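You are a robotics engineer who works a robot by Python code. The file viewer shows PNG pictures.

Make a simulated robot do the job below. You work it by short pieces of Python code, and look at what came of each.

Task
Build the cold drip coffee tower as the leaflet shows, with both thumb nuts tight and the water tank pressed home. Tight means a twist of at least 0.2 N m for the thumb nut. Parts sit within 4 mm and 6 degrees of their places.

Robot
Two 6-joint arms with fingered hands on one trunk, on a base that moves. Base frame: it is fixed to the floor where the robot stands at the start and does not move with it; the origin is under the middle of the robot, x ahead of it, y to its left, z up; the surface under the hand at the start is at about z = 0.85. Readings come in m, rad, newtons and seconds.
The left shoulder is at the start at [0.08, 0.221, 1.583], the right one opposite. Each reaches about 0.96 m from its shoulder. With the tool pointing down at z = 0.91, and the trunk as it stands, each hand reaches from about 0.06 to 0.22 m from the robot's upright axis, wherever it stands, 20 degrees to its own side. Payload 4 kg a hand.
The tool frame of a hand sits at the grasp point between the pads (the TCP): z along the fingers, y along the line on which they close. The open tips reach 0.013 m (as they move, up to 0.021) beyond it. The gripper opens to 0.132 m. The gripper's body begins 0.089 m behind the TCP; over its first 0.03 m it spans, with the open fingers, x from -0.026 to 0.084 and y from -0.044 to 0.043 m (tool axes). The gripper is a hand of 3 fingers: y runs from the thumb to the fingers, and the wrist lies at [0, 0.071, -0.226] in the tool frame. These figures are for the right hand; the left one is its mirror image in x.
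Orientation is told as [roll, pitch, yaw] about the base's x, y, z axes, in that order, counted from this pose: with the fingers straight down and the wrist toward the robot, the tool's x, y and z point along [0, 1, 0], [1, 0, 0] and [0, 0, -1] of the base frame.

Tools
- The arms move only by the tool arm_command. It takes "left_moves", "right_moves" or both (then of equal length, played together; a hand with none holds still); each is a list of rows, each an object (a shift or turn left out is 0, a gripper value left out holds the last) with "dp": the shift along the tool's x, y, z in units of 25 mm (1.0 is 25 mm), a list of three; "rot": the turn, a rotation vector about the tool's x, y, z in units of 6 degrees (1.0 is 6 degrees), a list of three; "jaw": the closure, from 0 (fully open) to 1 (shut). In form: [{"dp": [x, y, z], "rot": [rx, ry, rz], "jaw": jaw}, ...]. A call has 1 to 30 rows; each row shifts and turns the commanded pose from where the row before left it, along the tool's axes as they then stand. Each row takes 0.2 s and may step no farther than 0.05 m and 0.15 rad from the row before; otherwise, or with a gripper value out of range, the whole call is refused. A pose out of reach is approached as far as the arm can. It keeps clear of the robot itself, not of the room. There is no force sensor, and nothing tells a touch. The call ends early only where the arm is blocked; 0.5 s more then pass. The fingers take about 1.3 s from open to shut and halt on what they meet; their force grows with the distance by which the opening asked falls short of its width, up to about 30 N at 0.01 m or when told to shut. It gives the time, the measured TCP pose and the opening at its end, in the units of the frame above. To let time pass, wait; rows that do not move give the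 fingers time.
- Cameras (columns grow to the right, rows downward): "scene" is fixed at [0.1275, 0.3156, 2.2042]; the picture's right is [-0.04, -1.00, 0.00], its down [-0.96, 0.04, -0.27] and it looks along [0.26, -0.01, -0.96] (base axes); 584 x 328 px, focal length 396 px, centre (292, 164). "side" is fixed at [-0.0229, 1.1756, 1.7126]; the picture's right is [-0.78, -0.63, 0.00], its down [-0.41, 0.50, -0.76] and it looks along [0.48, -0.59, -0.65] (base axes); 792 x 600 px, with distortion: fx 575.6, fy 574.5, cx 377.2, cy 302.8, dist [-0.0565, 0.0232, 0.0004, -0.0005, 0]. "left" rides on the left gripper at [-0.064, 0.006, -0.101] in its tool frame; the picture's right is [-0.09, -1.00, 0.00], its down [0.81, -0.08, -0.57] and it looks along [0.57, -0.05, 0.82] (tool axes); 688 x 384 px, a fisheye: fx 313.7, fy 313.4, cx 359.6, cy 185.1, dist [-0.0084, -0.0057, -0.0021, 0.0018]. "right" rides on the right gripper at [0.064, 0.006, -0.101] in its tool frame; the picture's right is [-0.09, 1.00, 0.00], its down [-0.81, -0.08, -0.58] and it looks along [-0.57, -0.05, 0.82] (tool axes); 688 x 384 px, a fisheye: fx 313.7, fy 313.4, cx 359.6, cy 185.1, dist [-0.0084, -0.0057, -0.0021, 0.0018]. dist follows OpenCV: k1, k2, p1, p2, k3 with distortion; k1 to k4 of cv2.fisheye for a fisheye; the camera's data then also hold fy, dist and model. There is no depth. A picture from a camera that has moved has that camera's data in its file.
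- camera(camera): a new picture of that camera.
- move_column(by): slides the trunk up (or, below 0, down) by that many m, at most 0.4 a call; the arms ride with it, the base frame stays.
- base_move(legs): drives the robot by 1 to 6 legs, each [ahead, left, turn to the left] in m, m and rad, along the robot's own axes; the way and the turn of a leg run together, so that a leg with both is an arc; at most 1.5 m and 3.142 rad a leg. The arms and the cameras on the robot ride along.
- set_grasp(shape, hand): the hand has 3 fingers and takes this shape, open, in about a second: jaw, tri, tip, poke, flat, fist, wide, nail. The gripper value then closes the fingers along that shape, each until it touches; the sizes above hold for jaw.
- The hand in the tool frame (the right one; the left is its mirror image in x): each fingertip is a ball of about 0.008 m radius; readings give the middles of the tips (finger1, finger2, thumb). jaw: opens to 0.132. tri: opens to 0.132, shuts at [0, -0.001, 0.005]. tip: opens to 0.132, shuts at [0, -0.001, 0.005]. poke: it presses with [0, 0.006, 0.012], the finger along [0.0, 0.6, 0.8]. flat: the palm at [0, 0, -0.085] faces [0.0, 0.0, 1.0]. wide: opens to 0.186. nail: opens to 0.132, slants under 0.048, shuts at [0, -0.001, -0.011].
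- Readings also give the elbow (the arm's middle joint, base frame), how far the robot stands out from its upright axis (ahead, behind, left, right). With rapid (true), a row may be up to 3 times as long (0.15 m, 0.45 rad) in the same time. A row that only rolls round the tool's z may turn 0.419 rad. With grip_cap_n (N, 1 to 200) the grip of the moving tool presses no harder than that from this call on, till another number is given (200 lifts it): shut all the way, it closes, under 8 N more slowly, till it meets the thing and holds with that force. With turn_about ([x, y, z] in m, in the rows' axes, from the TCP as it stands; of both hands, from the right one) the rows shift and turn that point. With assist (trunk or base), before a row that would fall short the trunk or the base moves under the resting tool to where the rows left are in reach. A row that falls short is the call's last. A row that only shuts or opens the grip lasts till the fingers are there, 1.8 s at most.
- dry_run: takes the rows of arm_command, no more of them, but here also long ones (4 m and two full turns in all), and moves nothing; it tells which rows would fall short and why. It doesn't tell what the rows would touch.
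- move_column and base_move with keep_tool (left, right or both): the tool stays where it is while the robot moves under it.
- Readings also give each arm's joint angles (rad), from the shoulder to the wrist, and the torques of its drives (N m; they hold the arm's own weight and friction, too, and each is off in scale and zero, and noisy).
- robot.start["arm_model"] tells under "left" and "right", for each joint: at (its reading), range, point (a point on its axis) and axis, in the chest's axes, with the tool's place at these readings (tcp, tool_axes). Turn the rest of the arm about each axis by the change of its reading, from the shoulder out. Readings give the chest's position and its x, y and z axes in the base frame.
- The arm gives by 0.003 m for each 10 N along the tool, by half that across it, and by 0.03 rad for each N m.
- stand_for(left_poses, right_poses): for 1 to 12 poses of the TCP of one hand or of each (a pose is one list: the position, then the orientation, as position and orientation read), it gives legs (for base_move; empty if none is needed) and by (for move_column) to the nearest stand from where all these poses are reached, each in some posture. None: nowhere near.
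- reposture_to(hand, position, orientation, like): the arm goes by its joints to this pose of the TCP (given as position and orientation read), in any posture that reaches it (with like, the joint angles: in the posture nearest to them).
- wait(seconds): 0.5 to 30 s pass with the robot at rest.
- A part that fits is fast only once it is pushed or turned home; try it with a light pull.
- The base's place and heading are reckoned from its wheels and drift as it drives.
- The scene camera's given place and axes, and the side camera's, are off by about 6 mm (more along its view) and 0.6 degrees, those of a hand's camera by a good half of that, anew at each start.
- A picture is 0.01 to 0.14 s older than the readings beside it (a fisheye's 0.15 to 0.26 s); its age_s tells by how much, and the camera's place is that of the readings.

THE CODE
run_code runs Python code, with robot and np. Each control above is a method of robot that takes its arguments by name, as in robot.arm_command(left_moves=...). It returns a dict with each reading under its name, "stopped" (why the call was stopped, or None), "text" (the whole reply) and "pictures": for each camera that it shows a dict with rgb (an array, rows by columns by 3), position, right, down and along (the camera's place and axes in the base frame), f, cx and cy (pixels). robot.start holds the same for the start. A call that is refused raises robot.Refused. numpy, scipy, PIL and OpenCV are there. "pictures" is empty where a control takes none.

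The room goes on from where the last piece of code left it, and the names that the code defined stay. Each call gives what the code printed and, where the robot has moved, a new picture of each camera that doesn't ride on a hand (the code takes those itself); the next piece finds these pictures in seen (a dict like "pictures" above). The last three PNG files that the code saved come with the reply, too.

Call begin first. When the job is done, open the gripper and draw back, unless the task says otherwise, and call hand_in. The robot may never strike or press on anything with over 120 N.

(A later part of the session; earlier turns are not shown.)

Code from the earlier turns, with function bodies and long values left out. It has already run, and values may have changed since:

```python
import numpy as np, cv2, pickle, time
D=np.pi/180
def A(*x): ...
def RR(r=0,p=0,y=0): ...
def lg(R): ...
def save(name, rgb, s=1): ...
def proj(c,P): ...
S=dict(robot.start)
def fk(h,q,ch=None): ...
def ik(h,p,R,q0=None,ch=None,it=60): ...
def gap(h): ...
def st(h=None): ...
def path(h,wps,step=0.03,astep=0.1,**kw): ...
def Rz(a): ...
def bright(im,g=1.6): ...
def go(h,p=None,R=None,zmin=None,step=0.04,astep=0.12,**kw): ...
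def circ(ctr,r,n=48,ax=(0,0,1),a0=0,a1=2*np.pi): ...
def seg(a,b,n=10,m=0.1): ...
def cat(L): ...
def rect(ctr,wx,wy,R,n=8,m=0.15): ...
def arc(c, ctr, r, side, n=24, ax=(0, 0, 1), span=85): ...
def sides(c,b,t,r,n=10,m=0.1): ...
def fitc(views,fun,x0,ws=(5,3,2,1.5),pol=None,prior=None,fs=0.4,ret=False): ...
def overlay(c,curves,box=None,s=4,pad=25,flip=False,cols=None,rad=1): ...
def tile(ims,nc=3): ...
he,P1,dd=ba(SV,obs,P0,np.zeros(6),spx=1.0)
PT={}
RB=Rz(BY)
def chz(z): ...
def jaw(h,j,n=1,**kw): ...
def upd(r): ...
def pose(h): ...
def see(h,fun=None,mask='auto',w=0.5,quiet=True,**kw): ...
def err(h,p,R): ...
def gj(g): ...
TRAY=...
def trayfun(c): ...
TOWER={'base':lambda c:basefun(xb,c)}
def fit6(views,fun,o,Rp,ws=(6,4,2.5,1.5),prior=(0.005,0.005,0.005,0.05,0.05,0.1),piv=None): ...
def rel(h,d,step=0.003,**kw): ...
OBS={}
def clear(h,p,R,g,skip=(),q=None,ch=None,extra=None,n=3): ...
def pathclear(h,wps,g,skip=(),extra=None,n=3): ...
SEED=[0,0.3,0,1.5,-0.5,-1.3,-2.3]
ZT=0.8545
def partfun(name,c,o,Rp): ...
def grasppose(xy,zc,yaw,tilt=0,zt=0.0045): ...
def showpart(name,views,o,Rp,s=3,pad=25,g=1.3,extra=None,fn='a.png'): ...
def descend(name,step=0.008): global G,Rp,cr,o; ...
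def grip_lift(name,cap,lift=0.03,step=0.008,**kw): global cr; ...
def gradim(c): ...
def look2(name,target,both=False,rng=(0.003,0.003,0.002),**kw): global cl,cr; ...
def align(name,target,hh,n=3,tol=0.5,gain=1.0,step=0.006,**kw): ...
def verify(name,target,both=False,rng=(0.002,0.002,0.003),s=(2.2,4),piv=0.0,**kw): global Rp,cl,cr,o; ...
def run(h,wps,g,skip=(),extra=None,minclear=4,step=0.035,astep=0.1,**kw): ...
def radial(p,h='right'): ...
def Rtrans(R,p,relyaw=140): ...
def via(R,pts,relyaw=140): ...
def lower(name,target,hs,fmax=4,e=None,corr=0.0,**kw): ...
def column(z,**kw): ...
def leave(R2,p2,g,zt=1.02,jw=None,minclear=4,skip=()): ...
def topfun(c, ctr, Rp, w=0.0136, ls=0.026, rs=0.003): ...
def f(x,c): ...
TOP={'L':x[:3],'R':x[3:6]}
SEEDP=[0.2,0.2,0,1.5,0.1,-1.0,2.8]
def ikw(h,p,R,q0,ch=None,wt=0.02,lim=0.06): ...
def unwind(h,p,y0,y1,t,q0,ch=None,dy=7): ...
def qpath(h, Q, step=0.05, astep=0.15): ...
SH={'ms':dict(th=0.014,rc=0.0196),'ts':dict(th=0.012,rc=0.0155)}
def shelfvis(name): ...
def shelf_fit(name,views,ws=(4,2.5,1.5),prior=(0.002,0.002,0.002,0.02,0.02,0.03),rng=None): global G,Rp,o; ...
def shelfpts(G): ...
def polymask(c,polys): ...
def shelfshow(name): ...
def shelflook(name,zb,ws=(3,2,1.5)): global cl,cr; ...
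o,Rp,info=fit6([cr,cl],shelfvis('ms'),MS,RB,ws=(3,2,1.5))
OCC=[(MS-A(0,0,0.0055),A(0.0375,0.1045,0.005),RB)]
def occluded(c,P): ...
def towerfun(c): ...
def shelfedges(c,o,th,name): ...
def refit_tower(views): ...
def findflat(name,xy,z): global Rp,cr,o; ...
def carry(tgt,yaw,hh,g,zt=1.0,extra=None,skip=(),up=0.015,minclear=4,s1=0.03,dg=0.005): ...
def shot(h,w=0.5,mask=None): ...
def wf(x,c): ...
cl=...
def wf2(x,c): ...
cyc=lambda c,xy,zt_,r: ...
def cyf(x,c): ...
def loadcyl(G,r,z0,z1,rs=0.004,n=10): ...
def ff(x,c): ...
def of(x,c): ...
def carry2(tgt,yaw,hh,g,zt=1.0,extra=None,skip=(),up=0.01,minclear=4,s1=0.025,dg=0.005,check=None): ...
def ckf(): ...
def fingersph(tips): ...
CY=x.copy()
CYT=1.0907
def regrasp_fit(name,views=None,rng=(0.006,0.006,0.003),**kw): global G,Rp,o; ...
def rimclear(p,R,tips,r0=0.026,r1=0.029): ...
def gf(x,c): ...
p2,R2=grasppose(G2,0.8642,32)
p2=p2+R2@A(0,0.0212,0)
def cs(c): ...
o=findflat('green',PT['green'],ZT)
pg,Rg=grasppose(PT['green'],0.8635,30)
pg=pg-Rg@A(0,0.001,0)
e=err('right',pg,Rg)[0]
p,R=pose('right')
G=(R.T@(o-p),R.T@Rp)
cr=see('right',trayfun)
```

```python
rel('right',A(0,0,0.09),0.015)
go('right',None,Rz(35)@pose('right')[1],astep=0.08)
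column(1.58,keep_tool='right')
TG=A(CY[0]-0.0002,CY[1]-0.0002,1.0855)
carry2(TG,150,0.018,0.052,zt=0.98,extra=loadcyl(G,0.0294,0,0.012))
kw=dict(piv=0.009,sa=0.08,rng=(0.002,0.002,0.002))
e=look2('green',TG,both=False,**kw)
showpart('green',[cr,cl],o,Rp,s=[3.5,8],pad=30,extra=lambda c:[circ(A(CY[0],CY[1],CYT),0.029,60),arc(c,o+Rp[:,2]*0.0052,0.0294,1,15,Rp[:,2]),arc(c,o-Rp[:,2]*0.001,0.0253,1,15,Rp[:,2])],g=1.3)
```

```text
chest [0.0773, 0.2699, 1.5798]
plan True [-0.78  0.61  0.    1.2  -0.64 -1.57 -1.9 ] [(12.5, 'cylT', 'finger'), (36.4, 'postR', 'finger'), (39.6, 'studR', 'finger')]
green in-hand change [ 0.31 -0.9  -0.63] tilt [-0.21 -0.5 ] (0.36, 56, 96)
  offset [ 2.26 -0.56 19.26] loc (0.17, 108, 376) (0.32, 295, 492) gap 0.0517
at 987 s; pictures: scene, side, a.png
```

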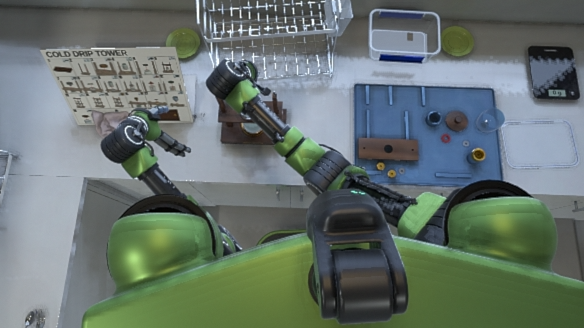

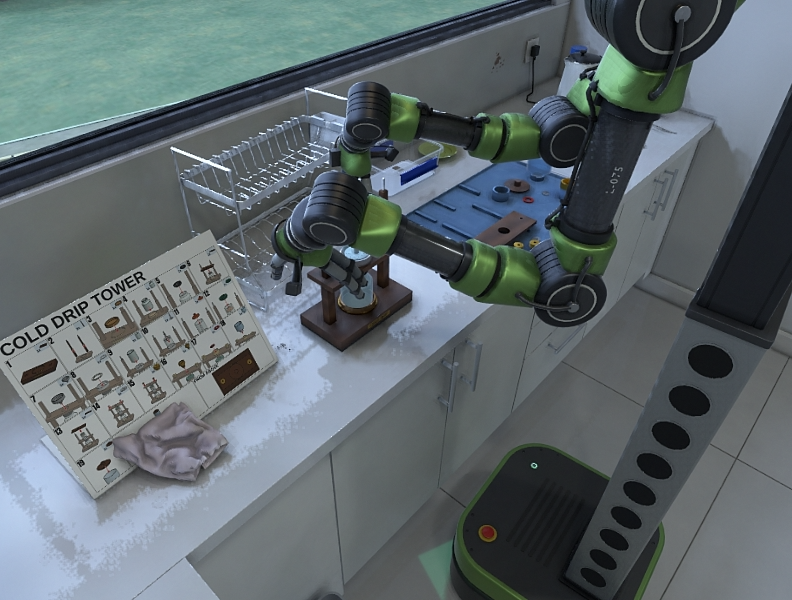

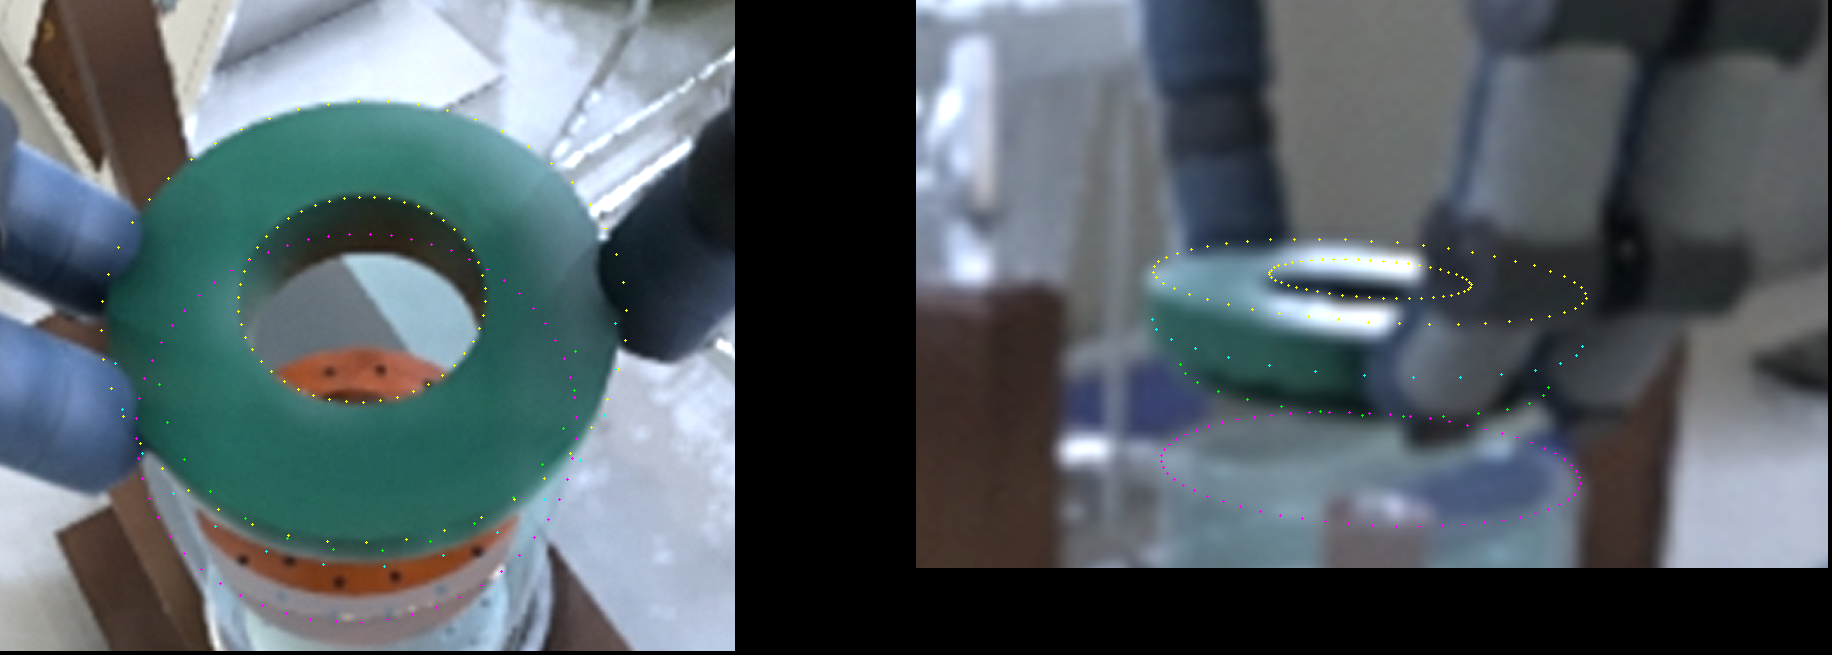

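```python
TG=A(CY[0]-0.0002,CY[1]-0.0002,1.0865)
e=look2('green',TG,both=True,**kw)
e=align('green',TG,0.009,n=3,tol=0.4,step=0.004,both=True,**kw)
e=lower('green',TG,[0.005,0.002,0.0,-0.0012],fmax=2.2,both=True,**kw)
showpart('green',[cr,cl],o,Rp,s=[3.5,8],pad=30,extra=lambda c:[circ(A(CY[0],CY[1],CYT),0.029,60)],g=1.3); print(pose('right')[0])
```

```text
green in-hand change [-1.1  -0.12  1.5 ] tilt [-0.79 -1.43] (0.48, 95, 192)
  offset [ 2.77  0.2  16.78] loc (0.23, 107, 376) (0.32, 280, 492) gap 0.0517
green in-hand change [ 0.46  0.22 -0.69] tilt [ 0.26 -1.1 ] (0.34, 110, 192)
  offset [-0.26 -0.52  9.25] loc (0.24, 107, 376) (0.31, 283, 492) gap 0.0517
green in-hand change [ 0.14  0.03 -0.17] tilt [ 0.39 -0.98] (0.32, 110, 192)
  offset [-0.23 -0.54  9.4 ] loc (0.21, 115, 376) (0.31, 271, 492) gap 0.0517
green in-hand change [-0.44 -0.04  0.59] tilt [ 0.03 -1.37] (0.37, 115, 192)
  offset [0.27 1.21 9.36] loc (0.22, 112, 376) (0.33, 269, 492) gap 0.0517
green in-hand change [ 0.53  0.04 -0.78] tilt [ 0.41 -0.67] (0.31, 105, 192)
  offset [-0.48  0.79  4.43] loc (0.22, 105, 376) (0.33, 280, 492) gap 0.0517
  force [ 1.1  0.7 -0.2]
green in-hand change [-0.03 -0.02  0.07] tilt [ 0.4  -0.61] (0.29, 115, 192)
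  offset [-0.21  1.16  2.43] loc (0.24, 115, 376) (0.31, 283, 492) gap 0.0517
  force [0.7 1.2 0.5]
green in-hand change [ 0.19 -0.01 -0.21] tilt [0.83 1.28] (0.29, 120, 192)
  offset [-0.12  1.12  0.64] loc (0.2, 116, 376) (0.29, 282, 492) gap 0.0517
  force [ 1.1  0.4 -2. ]
green in-hand change [-0.33  0.86 -0.18] tilt [0.67 0.66] (0.38, 127, 192)
  offset [-0.48  0.84  0.37] loc (0.25, 108, 376) (0.31, 279, 492) gap 0.052
  force [-1.3 -2.  -3.2]
[0.6301 0.4394 1.0984]
at 1002 s; pictures: scene, side, a.png
```

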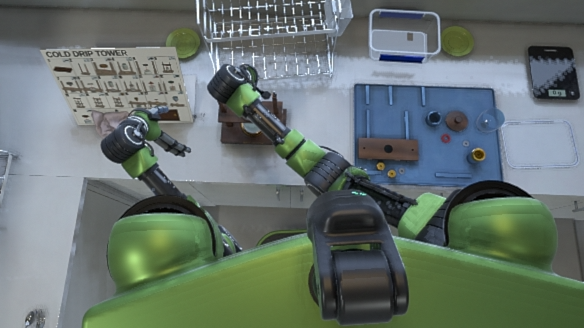

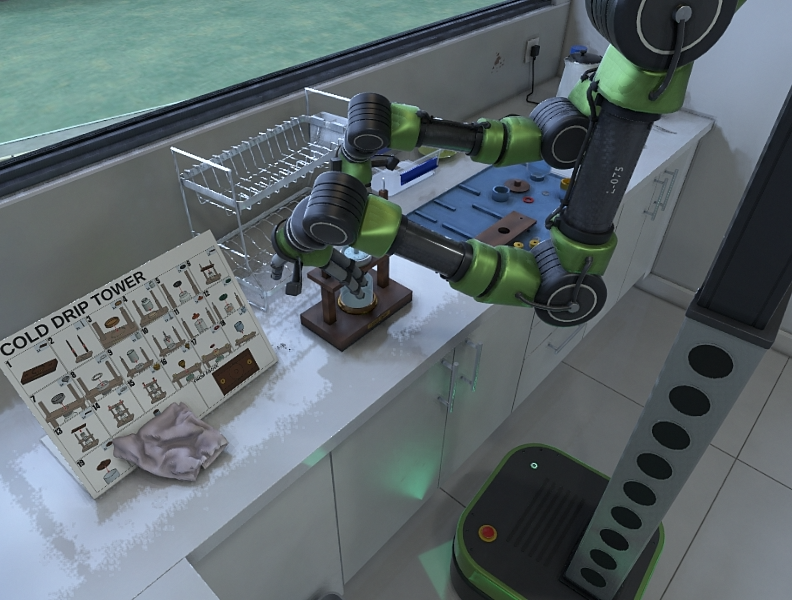

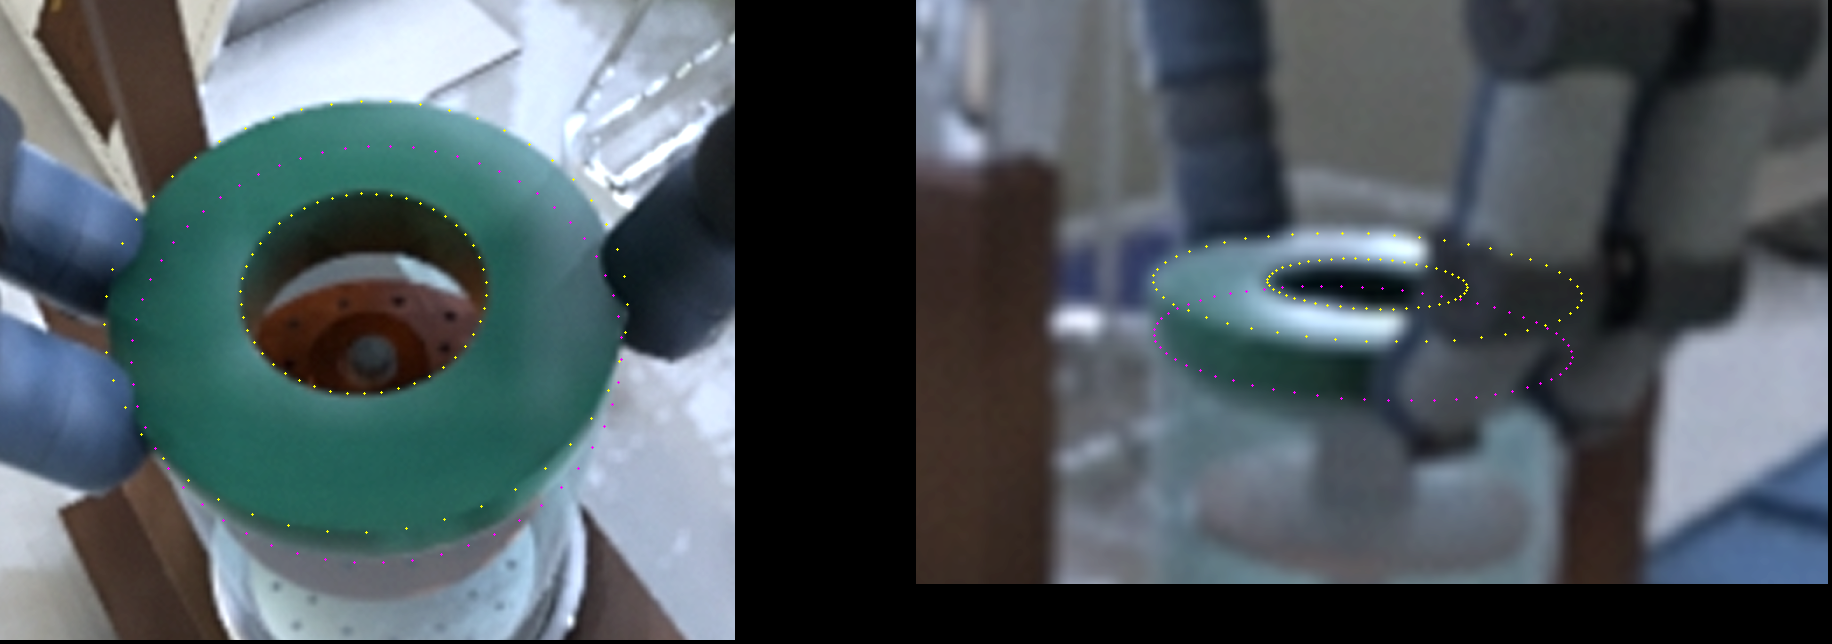

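```python
jaw('right',gj(0.066)); rel('right',A(0,0,0.03),0.008)
TOWER.pop('cyltop',None)
verify('green',TG,both=True,piv=0.009,s=(3.5,7),rng=(0.002,0.002,0.003))
oG=o.copy()
print(SH,P1)
```

```text
green rests at [ 0.27  1.88 -0.38] z 1.0861 tilt [-0.24 -0.24] (0.38, 135, 192)
{'ms': {'th': 0.011, 'rc': 0.0196}, 'ts': {'th': 0.012, 'rc': 0.0155}} {'black': array([ 0.427 , -0.1418,  0.8655]), 'coaster': array([ 0.6893, -0.3892,  0.8675]), 'filter': array([ 0.5236, -0.1847,  0.8563]), 'funnel': array([ 0.6282, -0.2086,  0.895 ]), 'green': array([ 0.5036, -0.3962,  0.8665]), 'knob': array([ 0.619 , -0.2939,  0.8797]), 'lid': array([ 0.6181, -0.295 ,  0.8565]), 'msC': array([ 0.6282, -0.0422,  0.8758]), 'msL': array([0.6351, 0.0425, 0.8758]), 'msR': array([ 0.6214, -0.1268,  0.8758]), 'nut1': array([0.4592, 0.0002, 0.8714]), 'nut2': array([ 0.4312, -0.036 ,  0.8714]), 'orange': array([ 0.5084, -0.2591,  0.8546]), 'red': array([ 0.5563, -0.2471,  0.8574]), 'stemtip': array([ 0.5238, -0.1828,  0.9231]), 'tsC': array([ 0.5207, -0.0333,  0.8737]), 'tsL': array([0.5276, 0.0514, 0.8735]), 'tsR': array([ 0.5139, -0.118 ,  0.8737]), 'valve': array([ 0.4778, -0.3311,  0.9048]), 'w1': array([ 0.4436, -0.0761,  0.8561]), 'w2': array([ 0.5339, -0.3168,  0.8564]), 'white': array([ 0.4209, -0.2267,  0.8627]), 'carafe': array([ 0.7123, -0.2974,  0.9381]), 'tank': array([ 0.5928, -0.3871,  0.9327]), 'cyl': array([ 0.4171, -0.3919,  0.9277])}
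at 1005 s; pictures: scene, side, a.png
```

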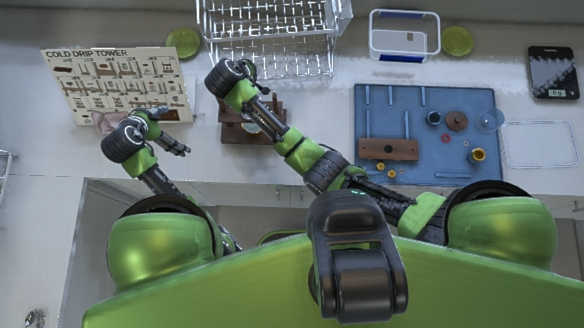

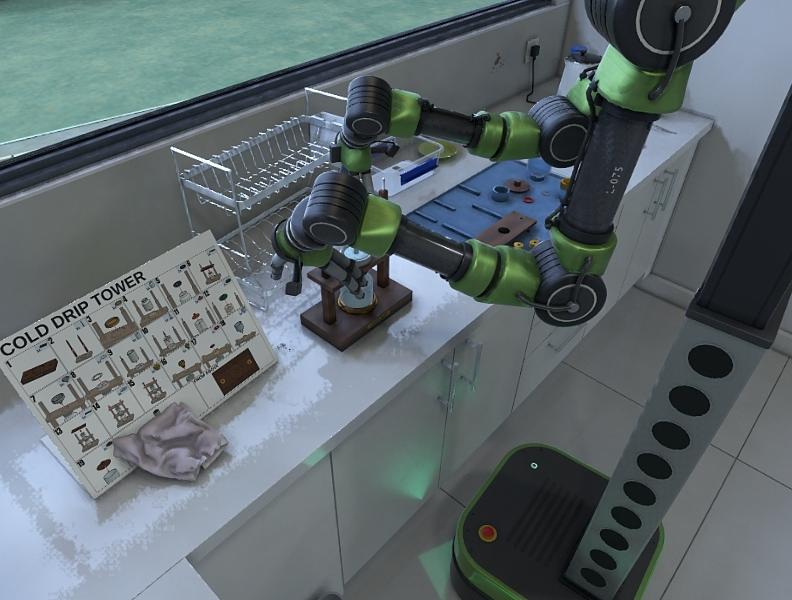

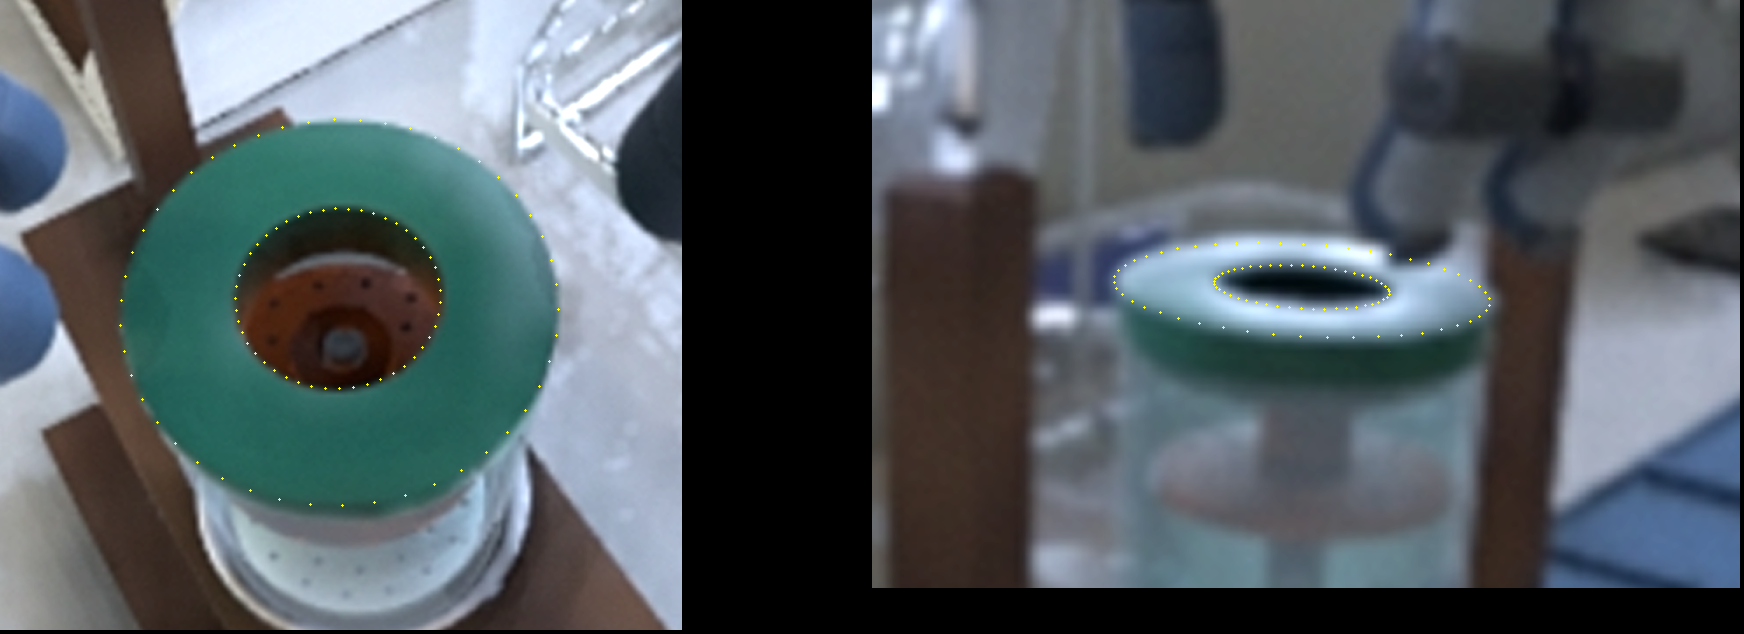

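```python
OBS['cylT']=(oG[0],oG[1],0.0295,1.01,1.099)
TOWER['green']=lambda c: partfun('green',c,oG,np.eye(3))
jaw('right',gj(0.09))
V=[]
for p_,y_ in (((0.628,0.435,1.185),175),((0.625,0.39,1.19),176),((0.62,0.36,1.19),150),((0.635,0.49,1.19),160),((0.60,0.40,1.19),195)):
    run('right',[(A(*p_),RR(0,0,y_))],0.09,step=0.02); V.append(see('right',towerfun,quiet=False))
V.append(see('left',towerfun,w=0,quiet=False))
def bxp(c,P,w): u=proj(c,P); return (u[0]-w,u[1]-w,u[0]+w,u[1]+w)
ims=[]
for k in 'LR':
    for c in V:
        u=proj(c,TOP[k]+A(0,0,0.015)); 
        ims.append(bright(overlay(c,[cat([circ(TOP[k]+A(0,0,0.029),0.003,16),rect(TOP[k],0.0134,0.0134,RB,n=3)])],box=bxp(c,TOP[k]+A(0,0,0.015),45),s=3.3,flip=True),1.1) if (0<u[0]<688 and 0<u[1]<400) else np.zeros((10,10,3)))
save('a.png',tile(ims,6))
```

```text
plan True [-0.76  0.59  0.    1.45 -0.5  -1.54 -2.4 ] [(33.7, 'cylT', 'finger'), (53.9, 'postL', 'finger'), (60.4, 'studL', 'finger')]
loc right [-0.1 -0.4  0.   1.8  0.5  1.1] (0.19, 224, 422)
plan True [-0.7   0.51  0.    1.6  -0.47 -1.57 -2.5 ] [(53.3, 'studR', 'finger'), (64.9, 'postR', 'finger'), (78.3, 'cylT', 'finger')]
loc right [ 0.2 -0.  -0.4  1.4 -0.1  0. ] (0.25, 297, 443)
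plan True [-0.7   0.52  0.    1.59 -0.66 -1.78 -2.17] [(43.2, 'studR', 'finger'), (58.1, 'postR', 'finger'), (84.9, 'cylT', 'finger')]
loc right [-0.2  0.2  0.3  1.   0.8 -0.8] (0.25, 299, 459)
plan True [-0.84  0.77  0.    1.15 -0.64 -1.6  -2.08] [(41.8, 'studR', 'finger'), (42.9, 'studL', 'finger'), (57.5, 'postL', 'finger')]
loc right [ 0.1 -1.3  0.7  1.9  0.6 -0.8] (0.25, 179, 454)
plan True [-0.72  0.45  0.    1.71 -0.29 -1.52 -2.76] [(54.5, 'studL', 'finger'), (59.3, 'studR', 'finger'), (66.4, 'postL', 'finger')]
loc right [ 0.5  0.6  0.3  1.2 -0.4  1.2] (0.2, 316, 475)
loc left [ 0.3  0.9  0.5 -1.5 -0.3  0.8] (0.33, 338, 548)
at 1016 s; pictures: scene, side, a.png
```

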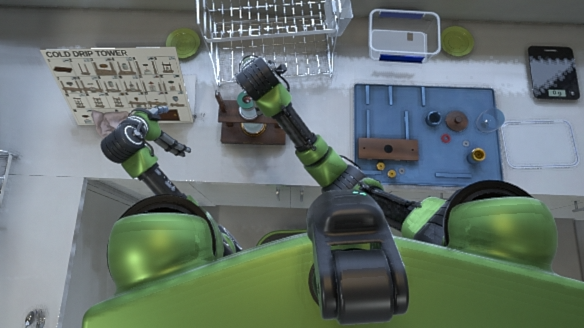

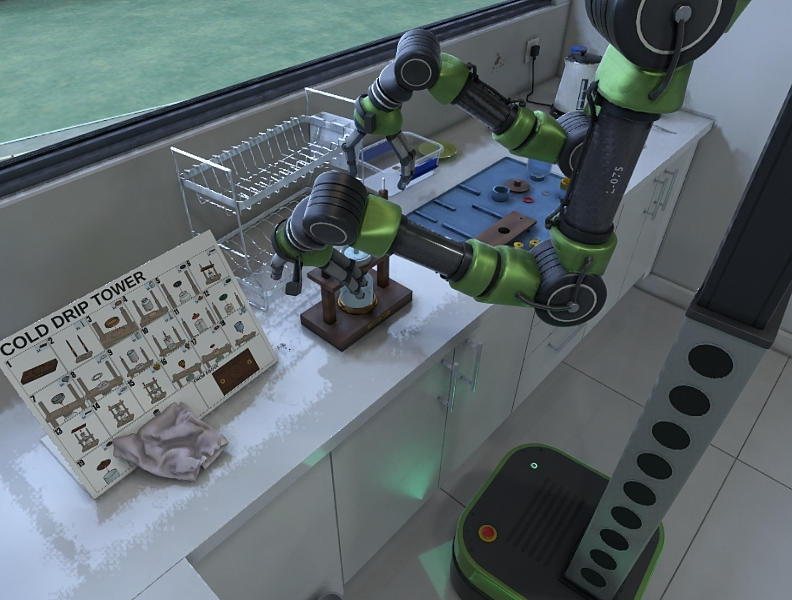

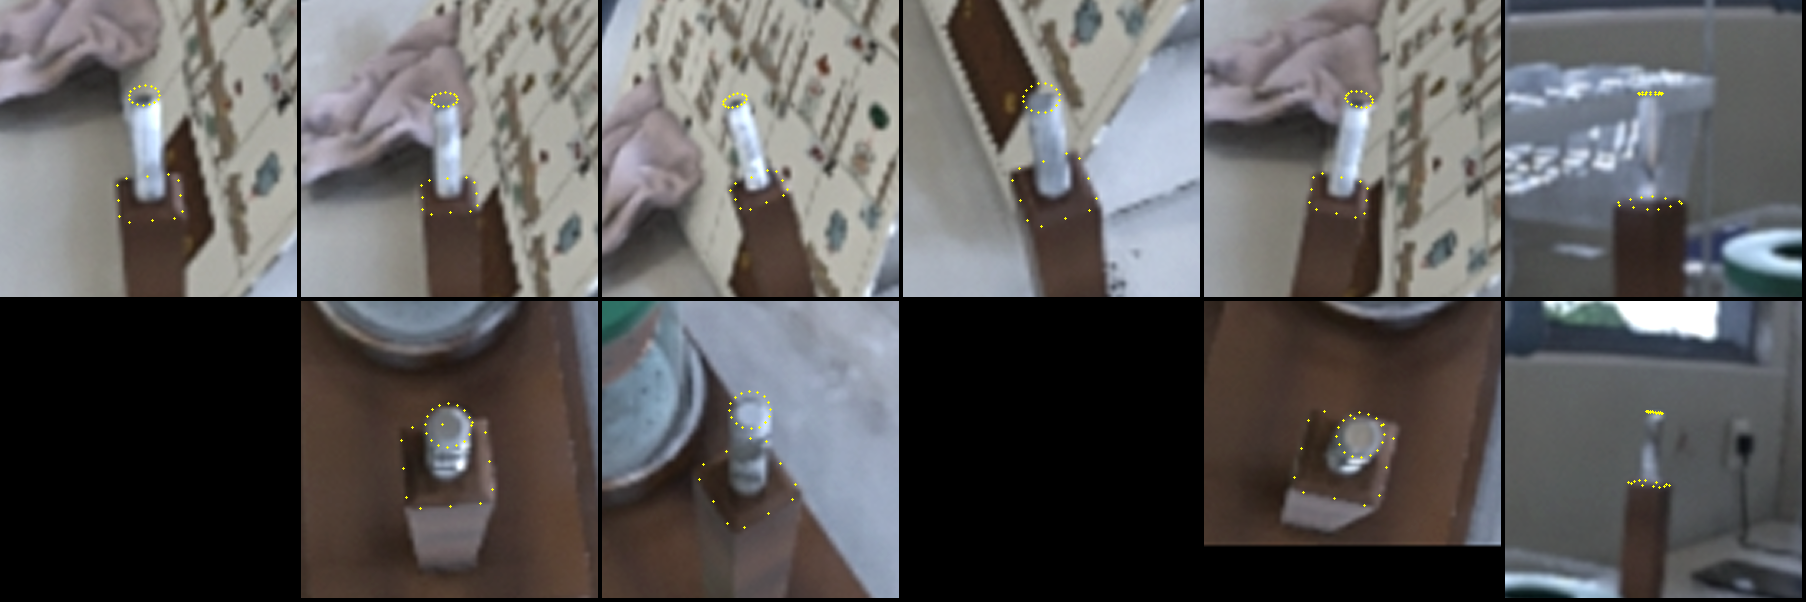

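```python
STUD={}
for k in 'LR':
    vs=[c for c in V if c['h']=='right' and 10<proj(c,TOP[k]+A(0,0,0.015))[1]<375]
    def sf(x,c):
        b=A(x[0],x[1],1.131); t=A(x[0],x[1],1.155)
        return cat([sides(c,b,t,x[2],12),rect(A(x[0],x[1],x[3]),0.0134,0.0134,RB,n=5)])
    x,info=fitc(vs,sf,[*TOP[k][:2],0.003,1.129],ws=(2.5,1.5),prior=[0.002,0.002,0.0005,0.002]); print(k,x,info,len(vs)); STUD[k]=x.copy()
d=STUD['L'][:2]-STUD['R'][:2]; print(np.linalg.norm(d),np.arctan2(-d[0],d[1])/D)
print(OBS['ts'],OBS['nut1'])
for k,f in TOWER.items(): print(k,len(f(V[0])[0]))
print(OCC)
```

```text
L [0.6358 0.5242 0.0031 1.1291] (0.25, 168, 220) 5
R [0.6233 0.3552 0.0031 1.1286] (0.17, 100, 132) 3
0.16949416849558332 -4.23542532472821
(array([ 0.5207, -0.0333,  0.8667]), array([0.038, 0.105, 0.007]), array([[ 0.9967,  0.0807,  0.    ],
       [-0.0807,  0.9967, -0.    ],
       [-0.    ,  0.    ,  1.    ]])) (np.float64(0.4594072652598859), np.float64(0.0002719056488861804), 0.013, 0.85, 0.872)
base 96
postL 60
postR 60
tops 24
ms 88
funnel 72
green 96
[(array([0.6298, 0.4398, 0.9965]), array([0.0375, 0.1045, 0.005 ]), array([[ 0.9973,  0.0729,  0.    ],
       [-0.0729,  0.9973, -0.    ],
       [-0.    ,  0.    ,  1.    ]]))]
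at 1016 s; pictures: none, as the robot has not moved
```

```python
RS=Rz(-4.63); SC=P1['tsC'].copy()
for off in (0.036,):
  gc=SC+RS@A(0,-off,0)
  for cz in (1.58,1.54):
    for t in (0,3,6,-3,-6):
        pg,Rg=grasppose(gc[:2],0.8675,175.37,t)
        for nm,sd in (('P',SEEDP),('N',SEED)):
            q,e=ik('right',pg,Rg,sd,chz(cz)); q2,e2=ik('right',pg+A(0,0,0.1),Rg,q,chz(cz))
            print(cz,t,nm,np.round(q,2) if e<1e-3 else '--',np.round(q2,2) if e2<1e-3 else '--')
print(clear('right',*grasppose(gc[:2],0.8675,175.37,3),0.088,skip=['ts']))
tc=A(*(STUD['L'][:2]+STUD['R'][:2])/2,0)+RB@A(0,-0.036,0)
for z in (1.135,1.19):
    pg,Rg=grasppose(tc[:2],z,175.8,3); q,e=ik('right',pg,Rg,SEED); print(np.round(q,2),e,clear('right',pg,Rg,0.088,q=q))
```

```text
1.58 0 P [ 0.37 -0.13  0.    1.5   0.28 -0.71  2.7 ] [ 0.37 -0.18  0.    1.84  0.22 -0.99  2.8 ]
1.58 0 N -- --
1.58 3 P [ 0.34 -0.14  0.    1.5   0.19 -0.68  2.76] [ 0.34 -0.19  0.    1.84  0.15 -0.97  2.83]
1.58 3 N -- --
1.58 6 P [ 0.3  -0.15  0.    1.51  0.1  -0.66  2.84] [ 0.3  -0.19  0.    1.85  0.07 -0.95  2.87]
1.58 6 N -- --
1.58 -3 P [ 0.41 -0.12  0.    1.49  0.37 -0.74  2.64] [ 0.41 -0.17  0.    1.83  0.29 -1.02  2.76]
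1.58 -3 N -- --
1.58 -6 P [ 0.44 -0.11  0.    1.47  0.45 -0.77  2.59] [ 0.44 -0.16  0.    1.81  0.36 -1.04  2.74]
1.58 -6 N -- --
1.54 0 P [ 0.37 -0.16  0.    1.64  0.25 -0.82  2.74] [ 0.37 -0.17  0.    1.95  0.21 -1.11  2.82]
1.54 0 N -- --
1.54 3 P [ 0.34 -0.17  0.    1.65  0.17 -0.8   2.8 ] [ 0.34 -0.18  0.    1.96  0.14 -1.09  2.85]
1.54 3 N -- --
1.54 6 P [ 0.3  -0.18  0.    1.65  0.08 -0.78  2.85] [ 0.3  -0.19  0.    1.96  0.07 -1.07  2.88]
1.54 6 N -- --
1.54 -3 P [ 0.41 -0.15  0.    1.63  0.33 -0.85  2.7 ] [ 0.41 -0.16  0.    1.94  0.27 -1.13  2.8 ]
1.54 -3 N -- --
1.54 -6 P [ 0.44 -0.14  0.    1.62  0.4  -0.88  2.66] [ 0.44 -0.15  0.    1.93  0.34 -1.15  2.78]
1.54 -6 N -- --
[(6.0, 'w1', 'finger'), (13.1, 'nut2', 'finger'), (30.9, 'nut1', 'finger')]
[-0.74  0.51  0.    1.44 -0.52 -1.48 -2.42] 3.620114252978892e-05 [(36.5, 'cylT', 'finger'), (46.5, 'postR', 'finger'), (52.8, 'studR', 'finger')]
[-0.74  0.56  0.    1.53 -0.52 -1.59 -2.49] 3.72722133962557e-05 [(60.3, 'studR', 'finger'), (72.2, 'postR', 'finger'), (85.9, 'cylT', 'finger')]
at 1016 s; pictures: none, as the robot has not moved
```

```python
PU=A(0.65,-0.04,1.02)
q0,e=ik('right',PU,RR(0,0,135),SEED); print(q0,e)
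Q=unwind('right',PU,495,190,0,q0)
tl=[np.arccos(-fk('right',q)[1][2,2])/D for q in Q]
print(np.round(tl,0)); print(np.round(Q[-1],2), max(np.abs(np.diff(Q,axis=0)).max(1)))
pts=np.array([[x,y,z] for x in (-0.141,0.069) for y in (-0.04,0.04) for z in (-0.002,0.011)])
W=np.array([fk('right',q)[0]+pts@fk('right',q)[1].T for q in Q]); print(W.reshape(-1,3).min(0),W.reshape(-1,3).max(0))
i=W[...,0]>0.77; print(W[i].min(0) if i.any() else None, W[i].max(0) if i.any() else None)
print(OBS['rack'])
print(min([clear('right',*fk('right',q)[:2],0.09,q=q,extra=[(*p_,0.003) for p_ in pts])[0] for q in Q]))
```

```text
[ 0.0931  0.1823  0.      1.5753 -0.4525 -1.2229 -2.4083] 4.7921111718698885e-05
code153:4: RuntimeWarning: invalid value encountered in arccos
  tl=[np.arccos(-fk('right',q)[1][2,2])/D for q in Q]
[nan nan nan nan nan nan nan nan nan nan nan  1.  8. 14. 18. 22. 24. 27. 28. 29. 30. 30. 29. 28. 26. 24. 21. 18. 14.  8.  1. nan nan nan nan nan nan nan nan
 nan nan nan nan nan]
[ 0.24  0.16  0.    1.61  0.29 -1.13  2.69] 0.1448415937394305
[ 0.5034 -0.1869  0.9712] [0.7966 0.1065 1.0594]
[ 0.7705 -0.1234  1.009 ] [0.7966 0.0387 1.0503]
(array([0.96, 0.33, 1.  ]), array([0.165, 0.27 , 0.17 ]), array([[ 0.9969,  0.0785,  0.    ],
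       [-0.0785,  0.9969, -0.    ],
       [-0.    ,  0.    ,  1.    ]]))
(20.4, 'rack', 'load')
at 1016 s; pictures: none, as the robot has not moved
```

```python
PU=A(0.64,-0.06,1.02)
p,R=pose('right')
run('right',[(A(0.53,0.37,1.19),RR(0,0,175)),(A(0.53,0.22,1.12),RR(0,0,160)),(A(0.60,0.02,1.04),RR(0,0,138)),(PU,RR(0,0,135))],0.09,step=0.035)
Q=unwind('right',PU,495,190,0,np.array(S['right_joint angles']))
r=path('right',qpath('right',Q[1:]),0.05,0.15); st('right')
pg,Rg=grasppose(gc[:2],0.8675,175.37,0)
run('right',[(pg+A(0,0,0.10),Rg),(pg+A(0,0,0.04),Rg)],0.09,step=0.025)
cr=see('right',trayfun,quiet=False)
o,Rp,info=fit6([cr],shelfvis('ts'),A(*SC[:2],0.8737),RS,ws=(4,2.5,1.5),prior=(0.002,0.002,0.001,0.002,0.002,0.03)); print(o,lg(Rp)/D,info)
save('a.png',bright(overlay(cr,[shelfvis('ts')(cr,o,Rp)],box=(100,0,620,384),s=2.5,flip=True),1.2))
```

```text
plan True [ 0.14  0.16  0.    1.6  -0.43 -1.21 -2.46] [(31.2, 'studR', 'finger'), (47.4, 'postR', 'finger'), (78.5, 'cylT', 'finger')]
right p [ 0.6441 -0.0602  1.0169] rpy [  -0.2    0.3 -170.1] gap 0.0889 q [0.288, 0.141, 0.0, 1.627, 0.323, -1.138, 2.644] t 1031.9 stopped None
plan True [ 0.37 -0.16  0.    1.64  0.25 -0.82  2.75] [(28.3, 'ts', 'finger'), (35.1, 'nut2', 'finger'), (41.7, 'w1', 'finger')]
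loc right [ 0.2 -0.8 -0.3 -2.5  2.6  1.7] (0.29, 182, 740)
[ 0.5207 -0.0326  0.8738] [-0.1184  0.0258 -4.707 ] (0.24, 106, 152)
at 1035 s; pictures: scene, side, a.png
```

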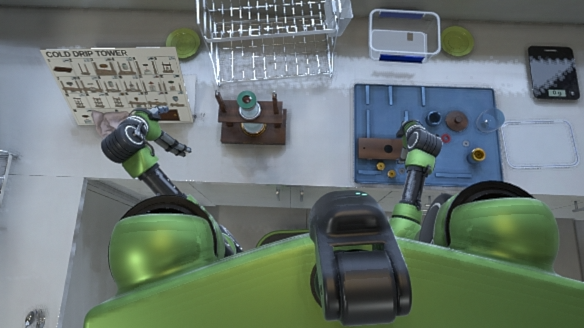

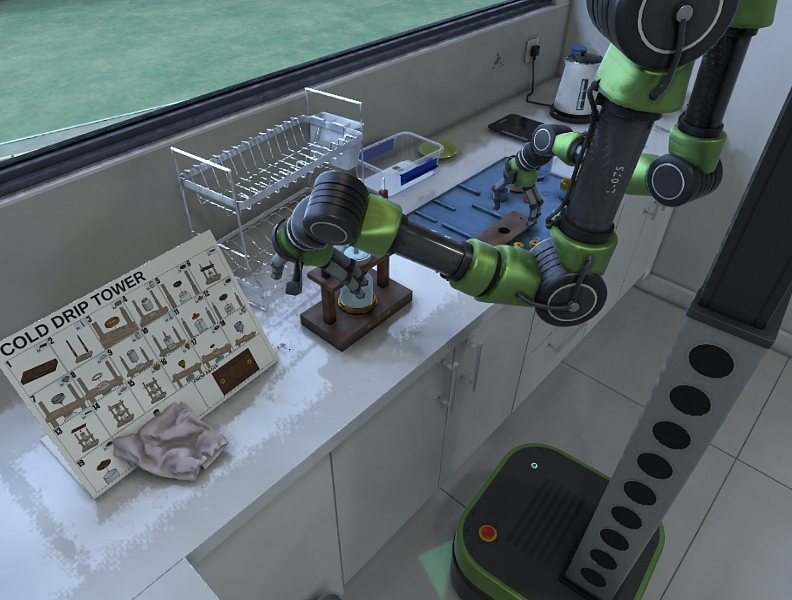

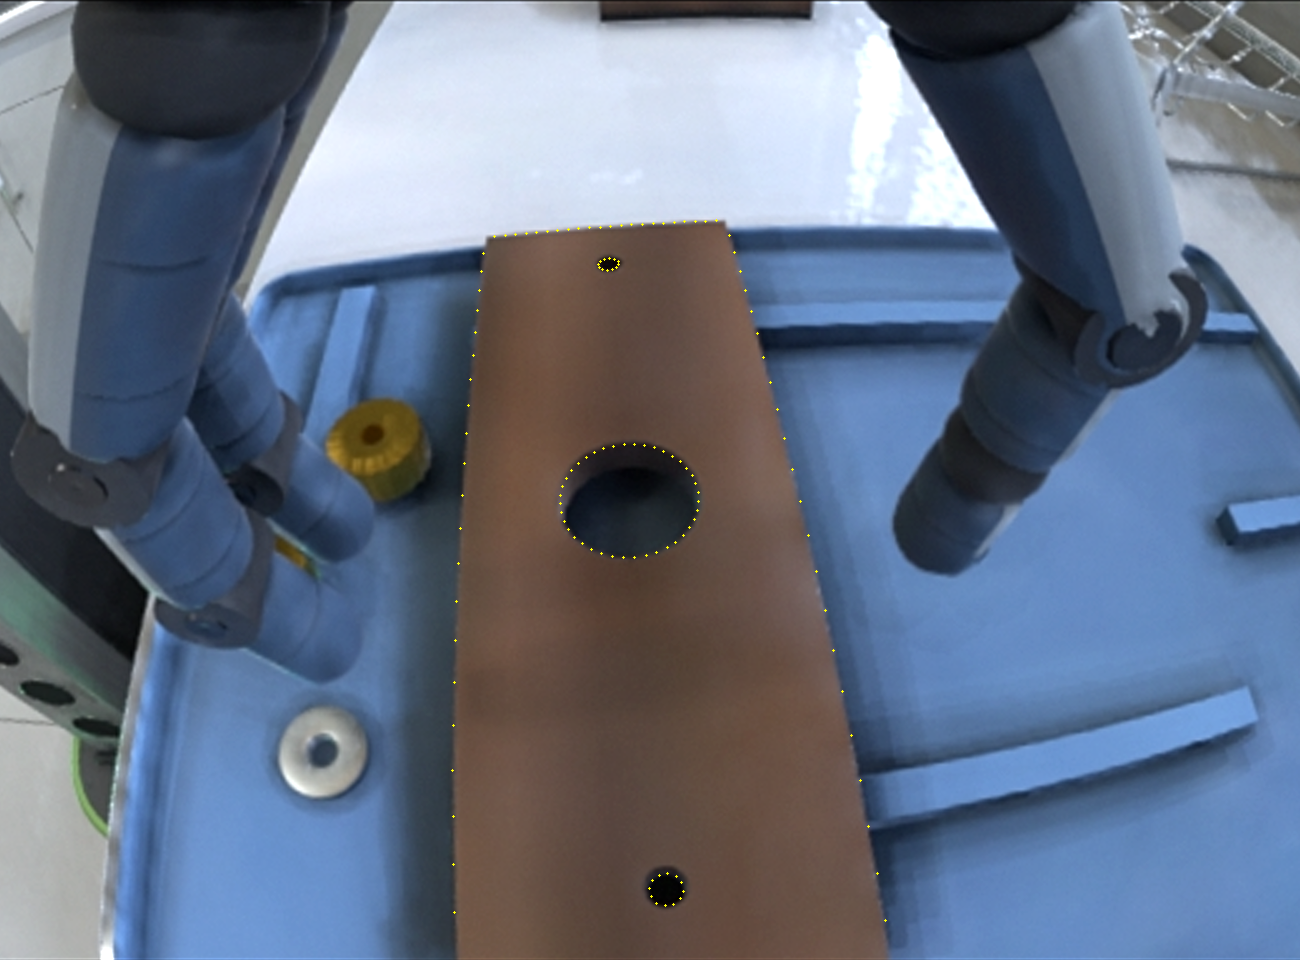

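```python
oS,RS2=o.copy(),Rp.copy()
def hf(x,c):
    return cat([circ(oS+RS2@A(x[0],x[1],0),x[2],20),circ(oS+RS2@A(x[3],x[4],0),x[2],20),circ(oS,x[5],40),arc(c,oS-A(0,0,x[6]),x[5],-1,16,span=45)])
x,info=fitc([cr],hf,[0,0.085,0.0035,0,-0.085,0.0155,0.011],ws=(2.5,1.5),prior=[0.001,0.001,0.001,0.001,0.001,0.001,0.003]); print(x*1000,info)
gc=oS+RS2@A(0,-0.036,0); yawS=180+lg(RS2)[2]/D
pg,Rg=grasppose(gc[:2],0.8738-0.0058,yawS,0)
print(pathclear('right',[(pg,Rg)],0.088,skip=['ts']))
go('right',pg,Rg,step=0.008); cr=see('right',trayfun); e=err('right',pg,Rg); print(e)
if np.linalg.norm(e[0])>0.9: rel('right',e[0]/1000); cr=see('right',trayfun); print(err('right',pg,Rg))
save('a.png',bright(overlay(cr,[shelfvis('ts')(cr,oS,RS2)],box=(100,0,620,384),s=2.5,flip=True),1.2))
```

```text
[  0.064   85.3004   2.9404  -0.1055 -85.2137  15.7561   9.3527] (0.25, 85, 96)
[(5.8, 'w1', 'finger'), (13.4, 'nut2', 'finger'), (30.9, 'nut1', 'finger')]
(array([-0.6381,  0.353 ,  0.2643]), array([0.4125, 0.2944, 0.2365]))
at 1037 s; pictures: scene, side, a.png
```

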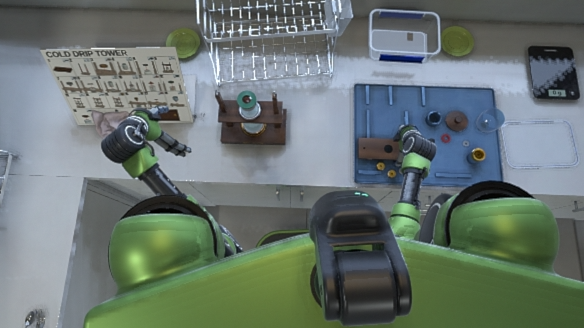

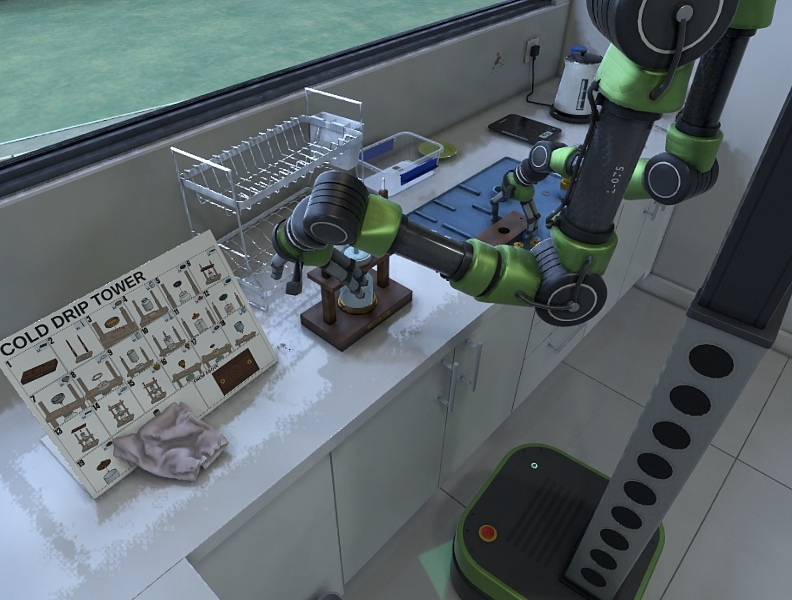

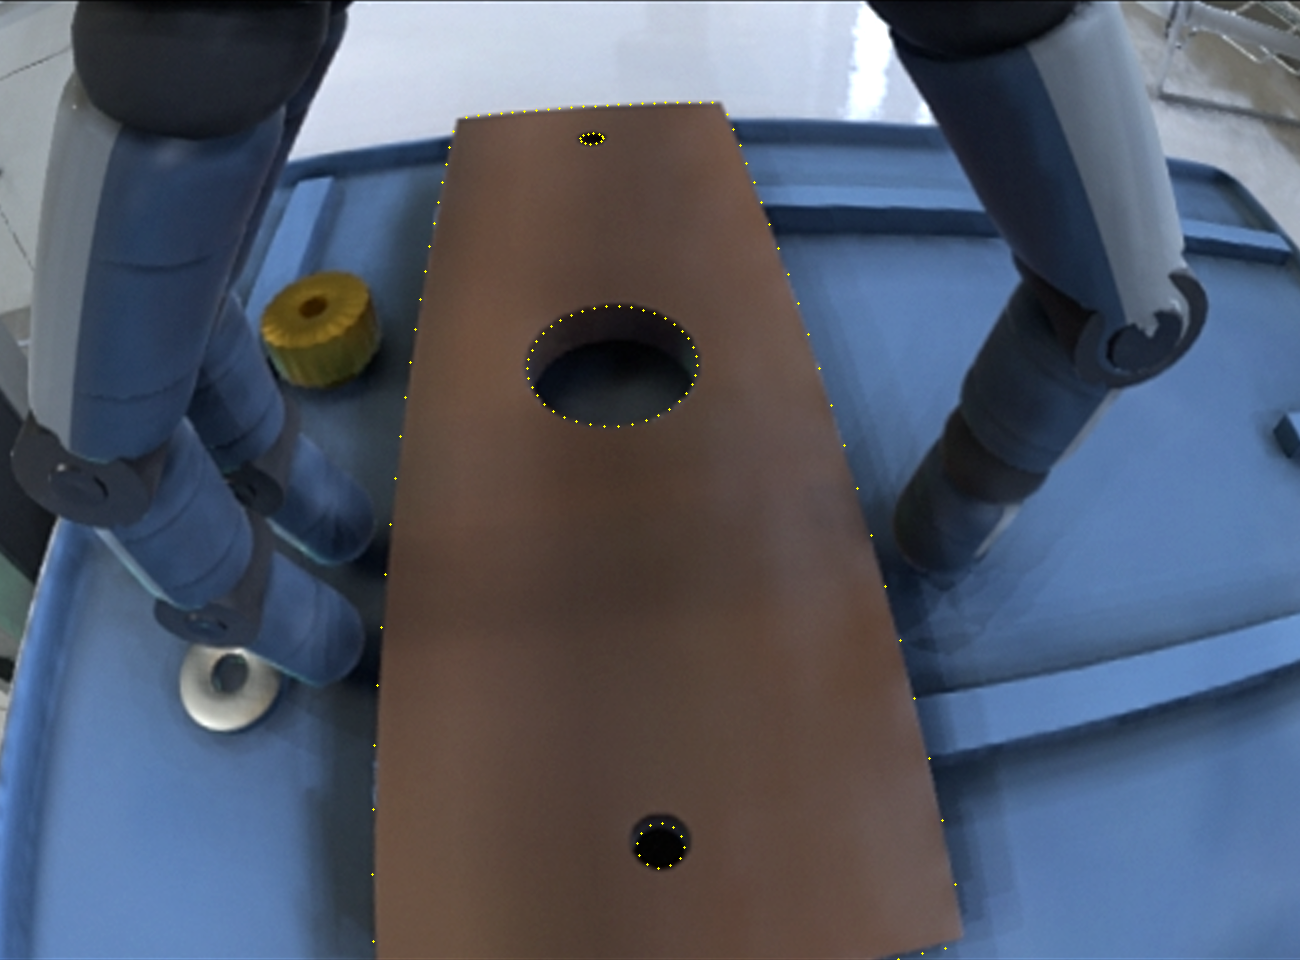

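```python
SH['ts']={'th':0.012,'rc':0.0158}
def shelfvis(name):
    def fun(c,o,Rp):
        L=[rect(o,0.0762,0.21,Rp,n=22,m=0.04),circ(o,SH[name]['rc'],40,Rp[:,2])]
        cl_=Rp.T@(c['position']-o)
        for s in (1,-1):
            hc=o+Rp@A(0,s*0.085,0)
            L.append(circ(hc,0.0037,16,Rp[:,2]))
        th=SH[name]['th']
        for s in (1,-1):
            if s*cl_[0]>0.06: L.append(seg(o+Rp@A(s*0.0381,-0.105,-th),o+Rp@A(s*0.0381,0.105,-th),22,0.04))
            if s*cl_[1]>0.13: L.append(seg(o+Rp@A(-0.0381,s*0.105,-th),o+Rp@A(0.0381,s*0.105,-th),14,0.06))
        return cat(L)
    return fun
o,Rp,info=fit6([cr],shelfvis('ts'),oS,RS2,ws=(2.5,1.5),prior=(0.002,0.002,0.001,0.002,0.002,0.03)); print(o,lg(Rp)/D,info)
p,R=pose('right'); G=(R.T@(o-p),R.T@Rp)
jaw('right',1.0,grip_cap_n=200); upd(robot.wait(seconds=0.5)); print(gap('right'),S['right_fingertips'])
TRAY.pop('ts',None); OBS.pop('ts',None)
rel('right',A(0,0,0.03),0.006)
cr=see('right',trayfun); shelf_fit('ts',[cr],rng=(0.003,0.003,0.004),prior=(0.002,0.002,0.003,0.05,0.03,0.03)); print(G[0],lg(Rp)/D)
upd(robot.wait(seconds=2)); cr=see('right',trayfun); shelf_fit('ts',[cr],prior=(0.002,0.002,0.003,0.05,0.03,0.03)); print(G[0],lg(Rp)/D,gap('right'))
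save('a.png',bright(overlay(cr,[shelfvis('ts')(cr,o,Rp)],box=(100,0,620,384),s=2.5,flip=True),1.2))
```

```text
[ 0.5207 -0.0318  0.8733] [-0.1874  0.0489 -4.6515] (0.23, 121, 160)
0.069 [[0.0122, 0.0429, 0.0054], [-0.0121, 0.0439, 0.0056], [-0.0004, -0.0426, 0.0033]]
in-hand change [-0.06  0.28 -0.73] [-1.35 -0.55  0.22] (0.34, 108, 160)
[-0.0374  0.0009 -0.0006] [-1.4164 -0.6259 -4.5145]
in-hand change [ 0.05 -0.03  0.07] [-0.03 -0.03 -0.04] (0.32, 111, 160)
[-0.0373  0.0009 -0.0007] [-1.4478 -0.6605 -4.5622] 0.0689
at 1043 s; pictures: scene, side, a.png
```

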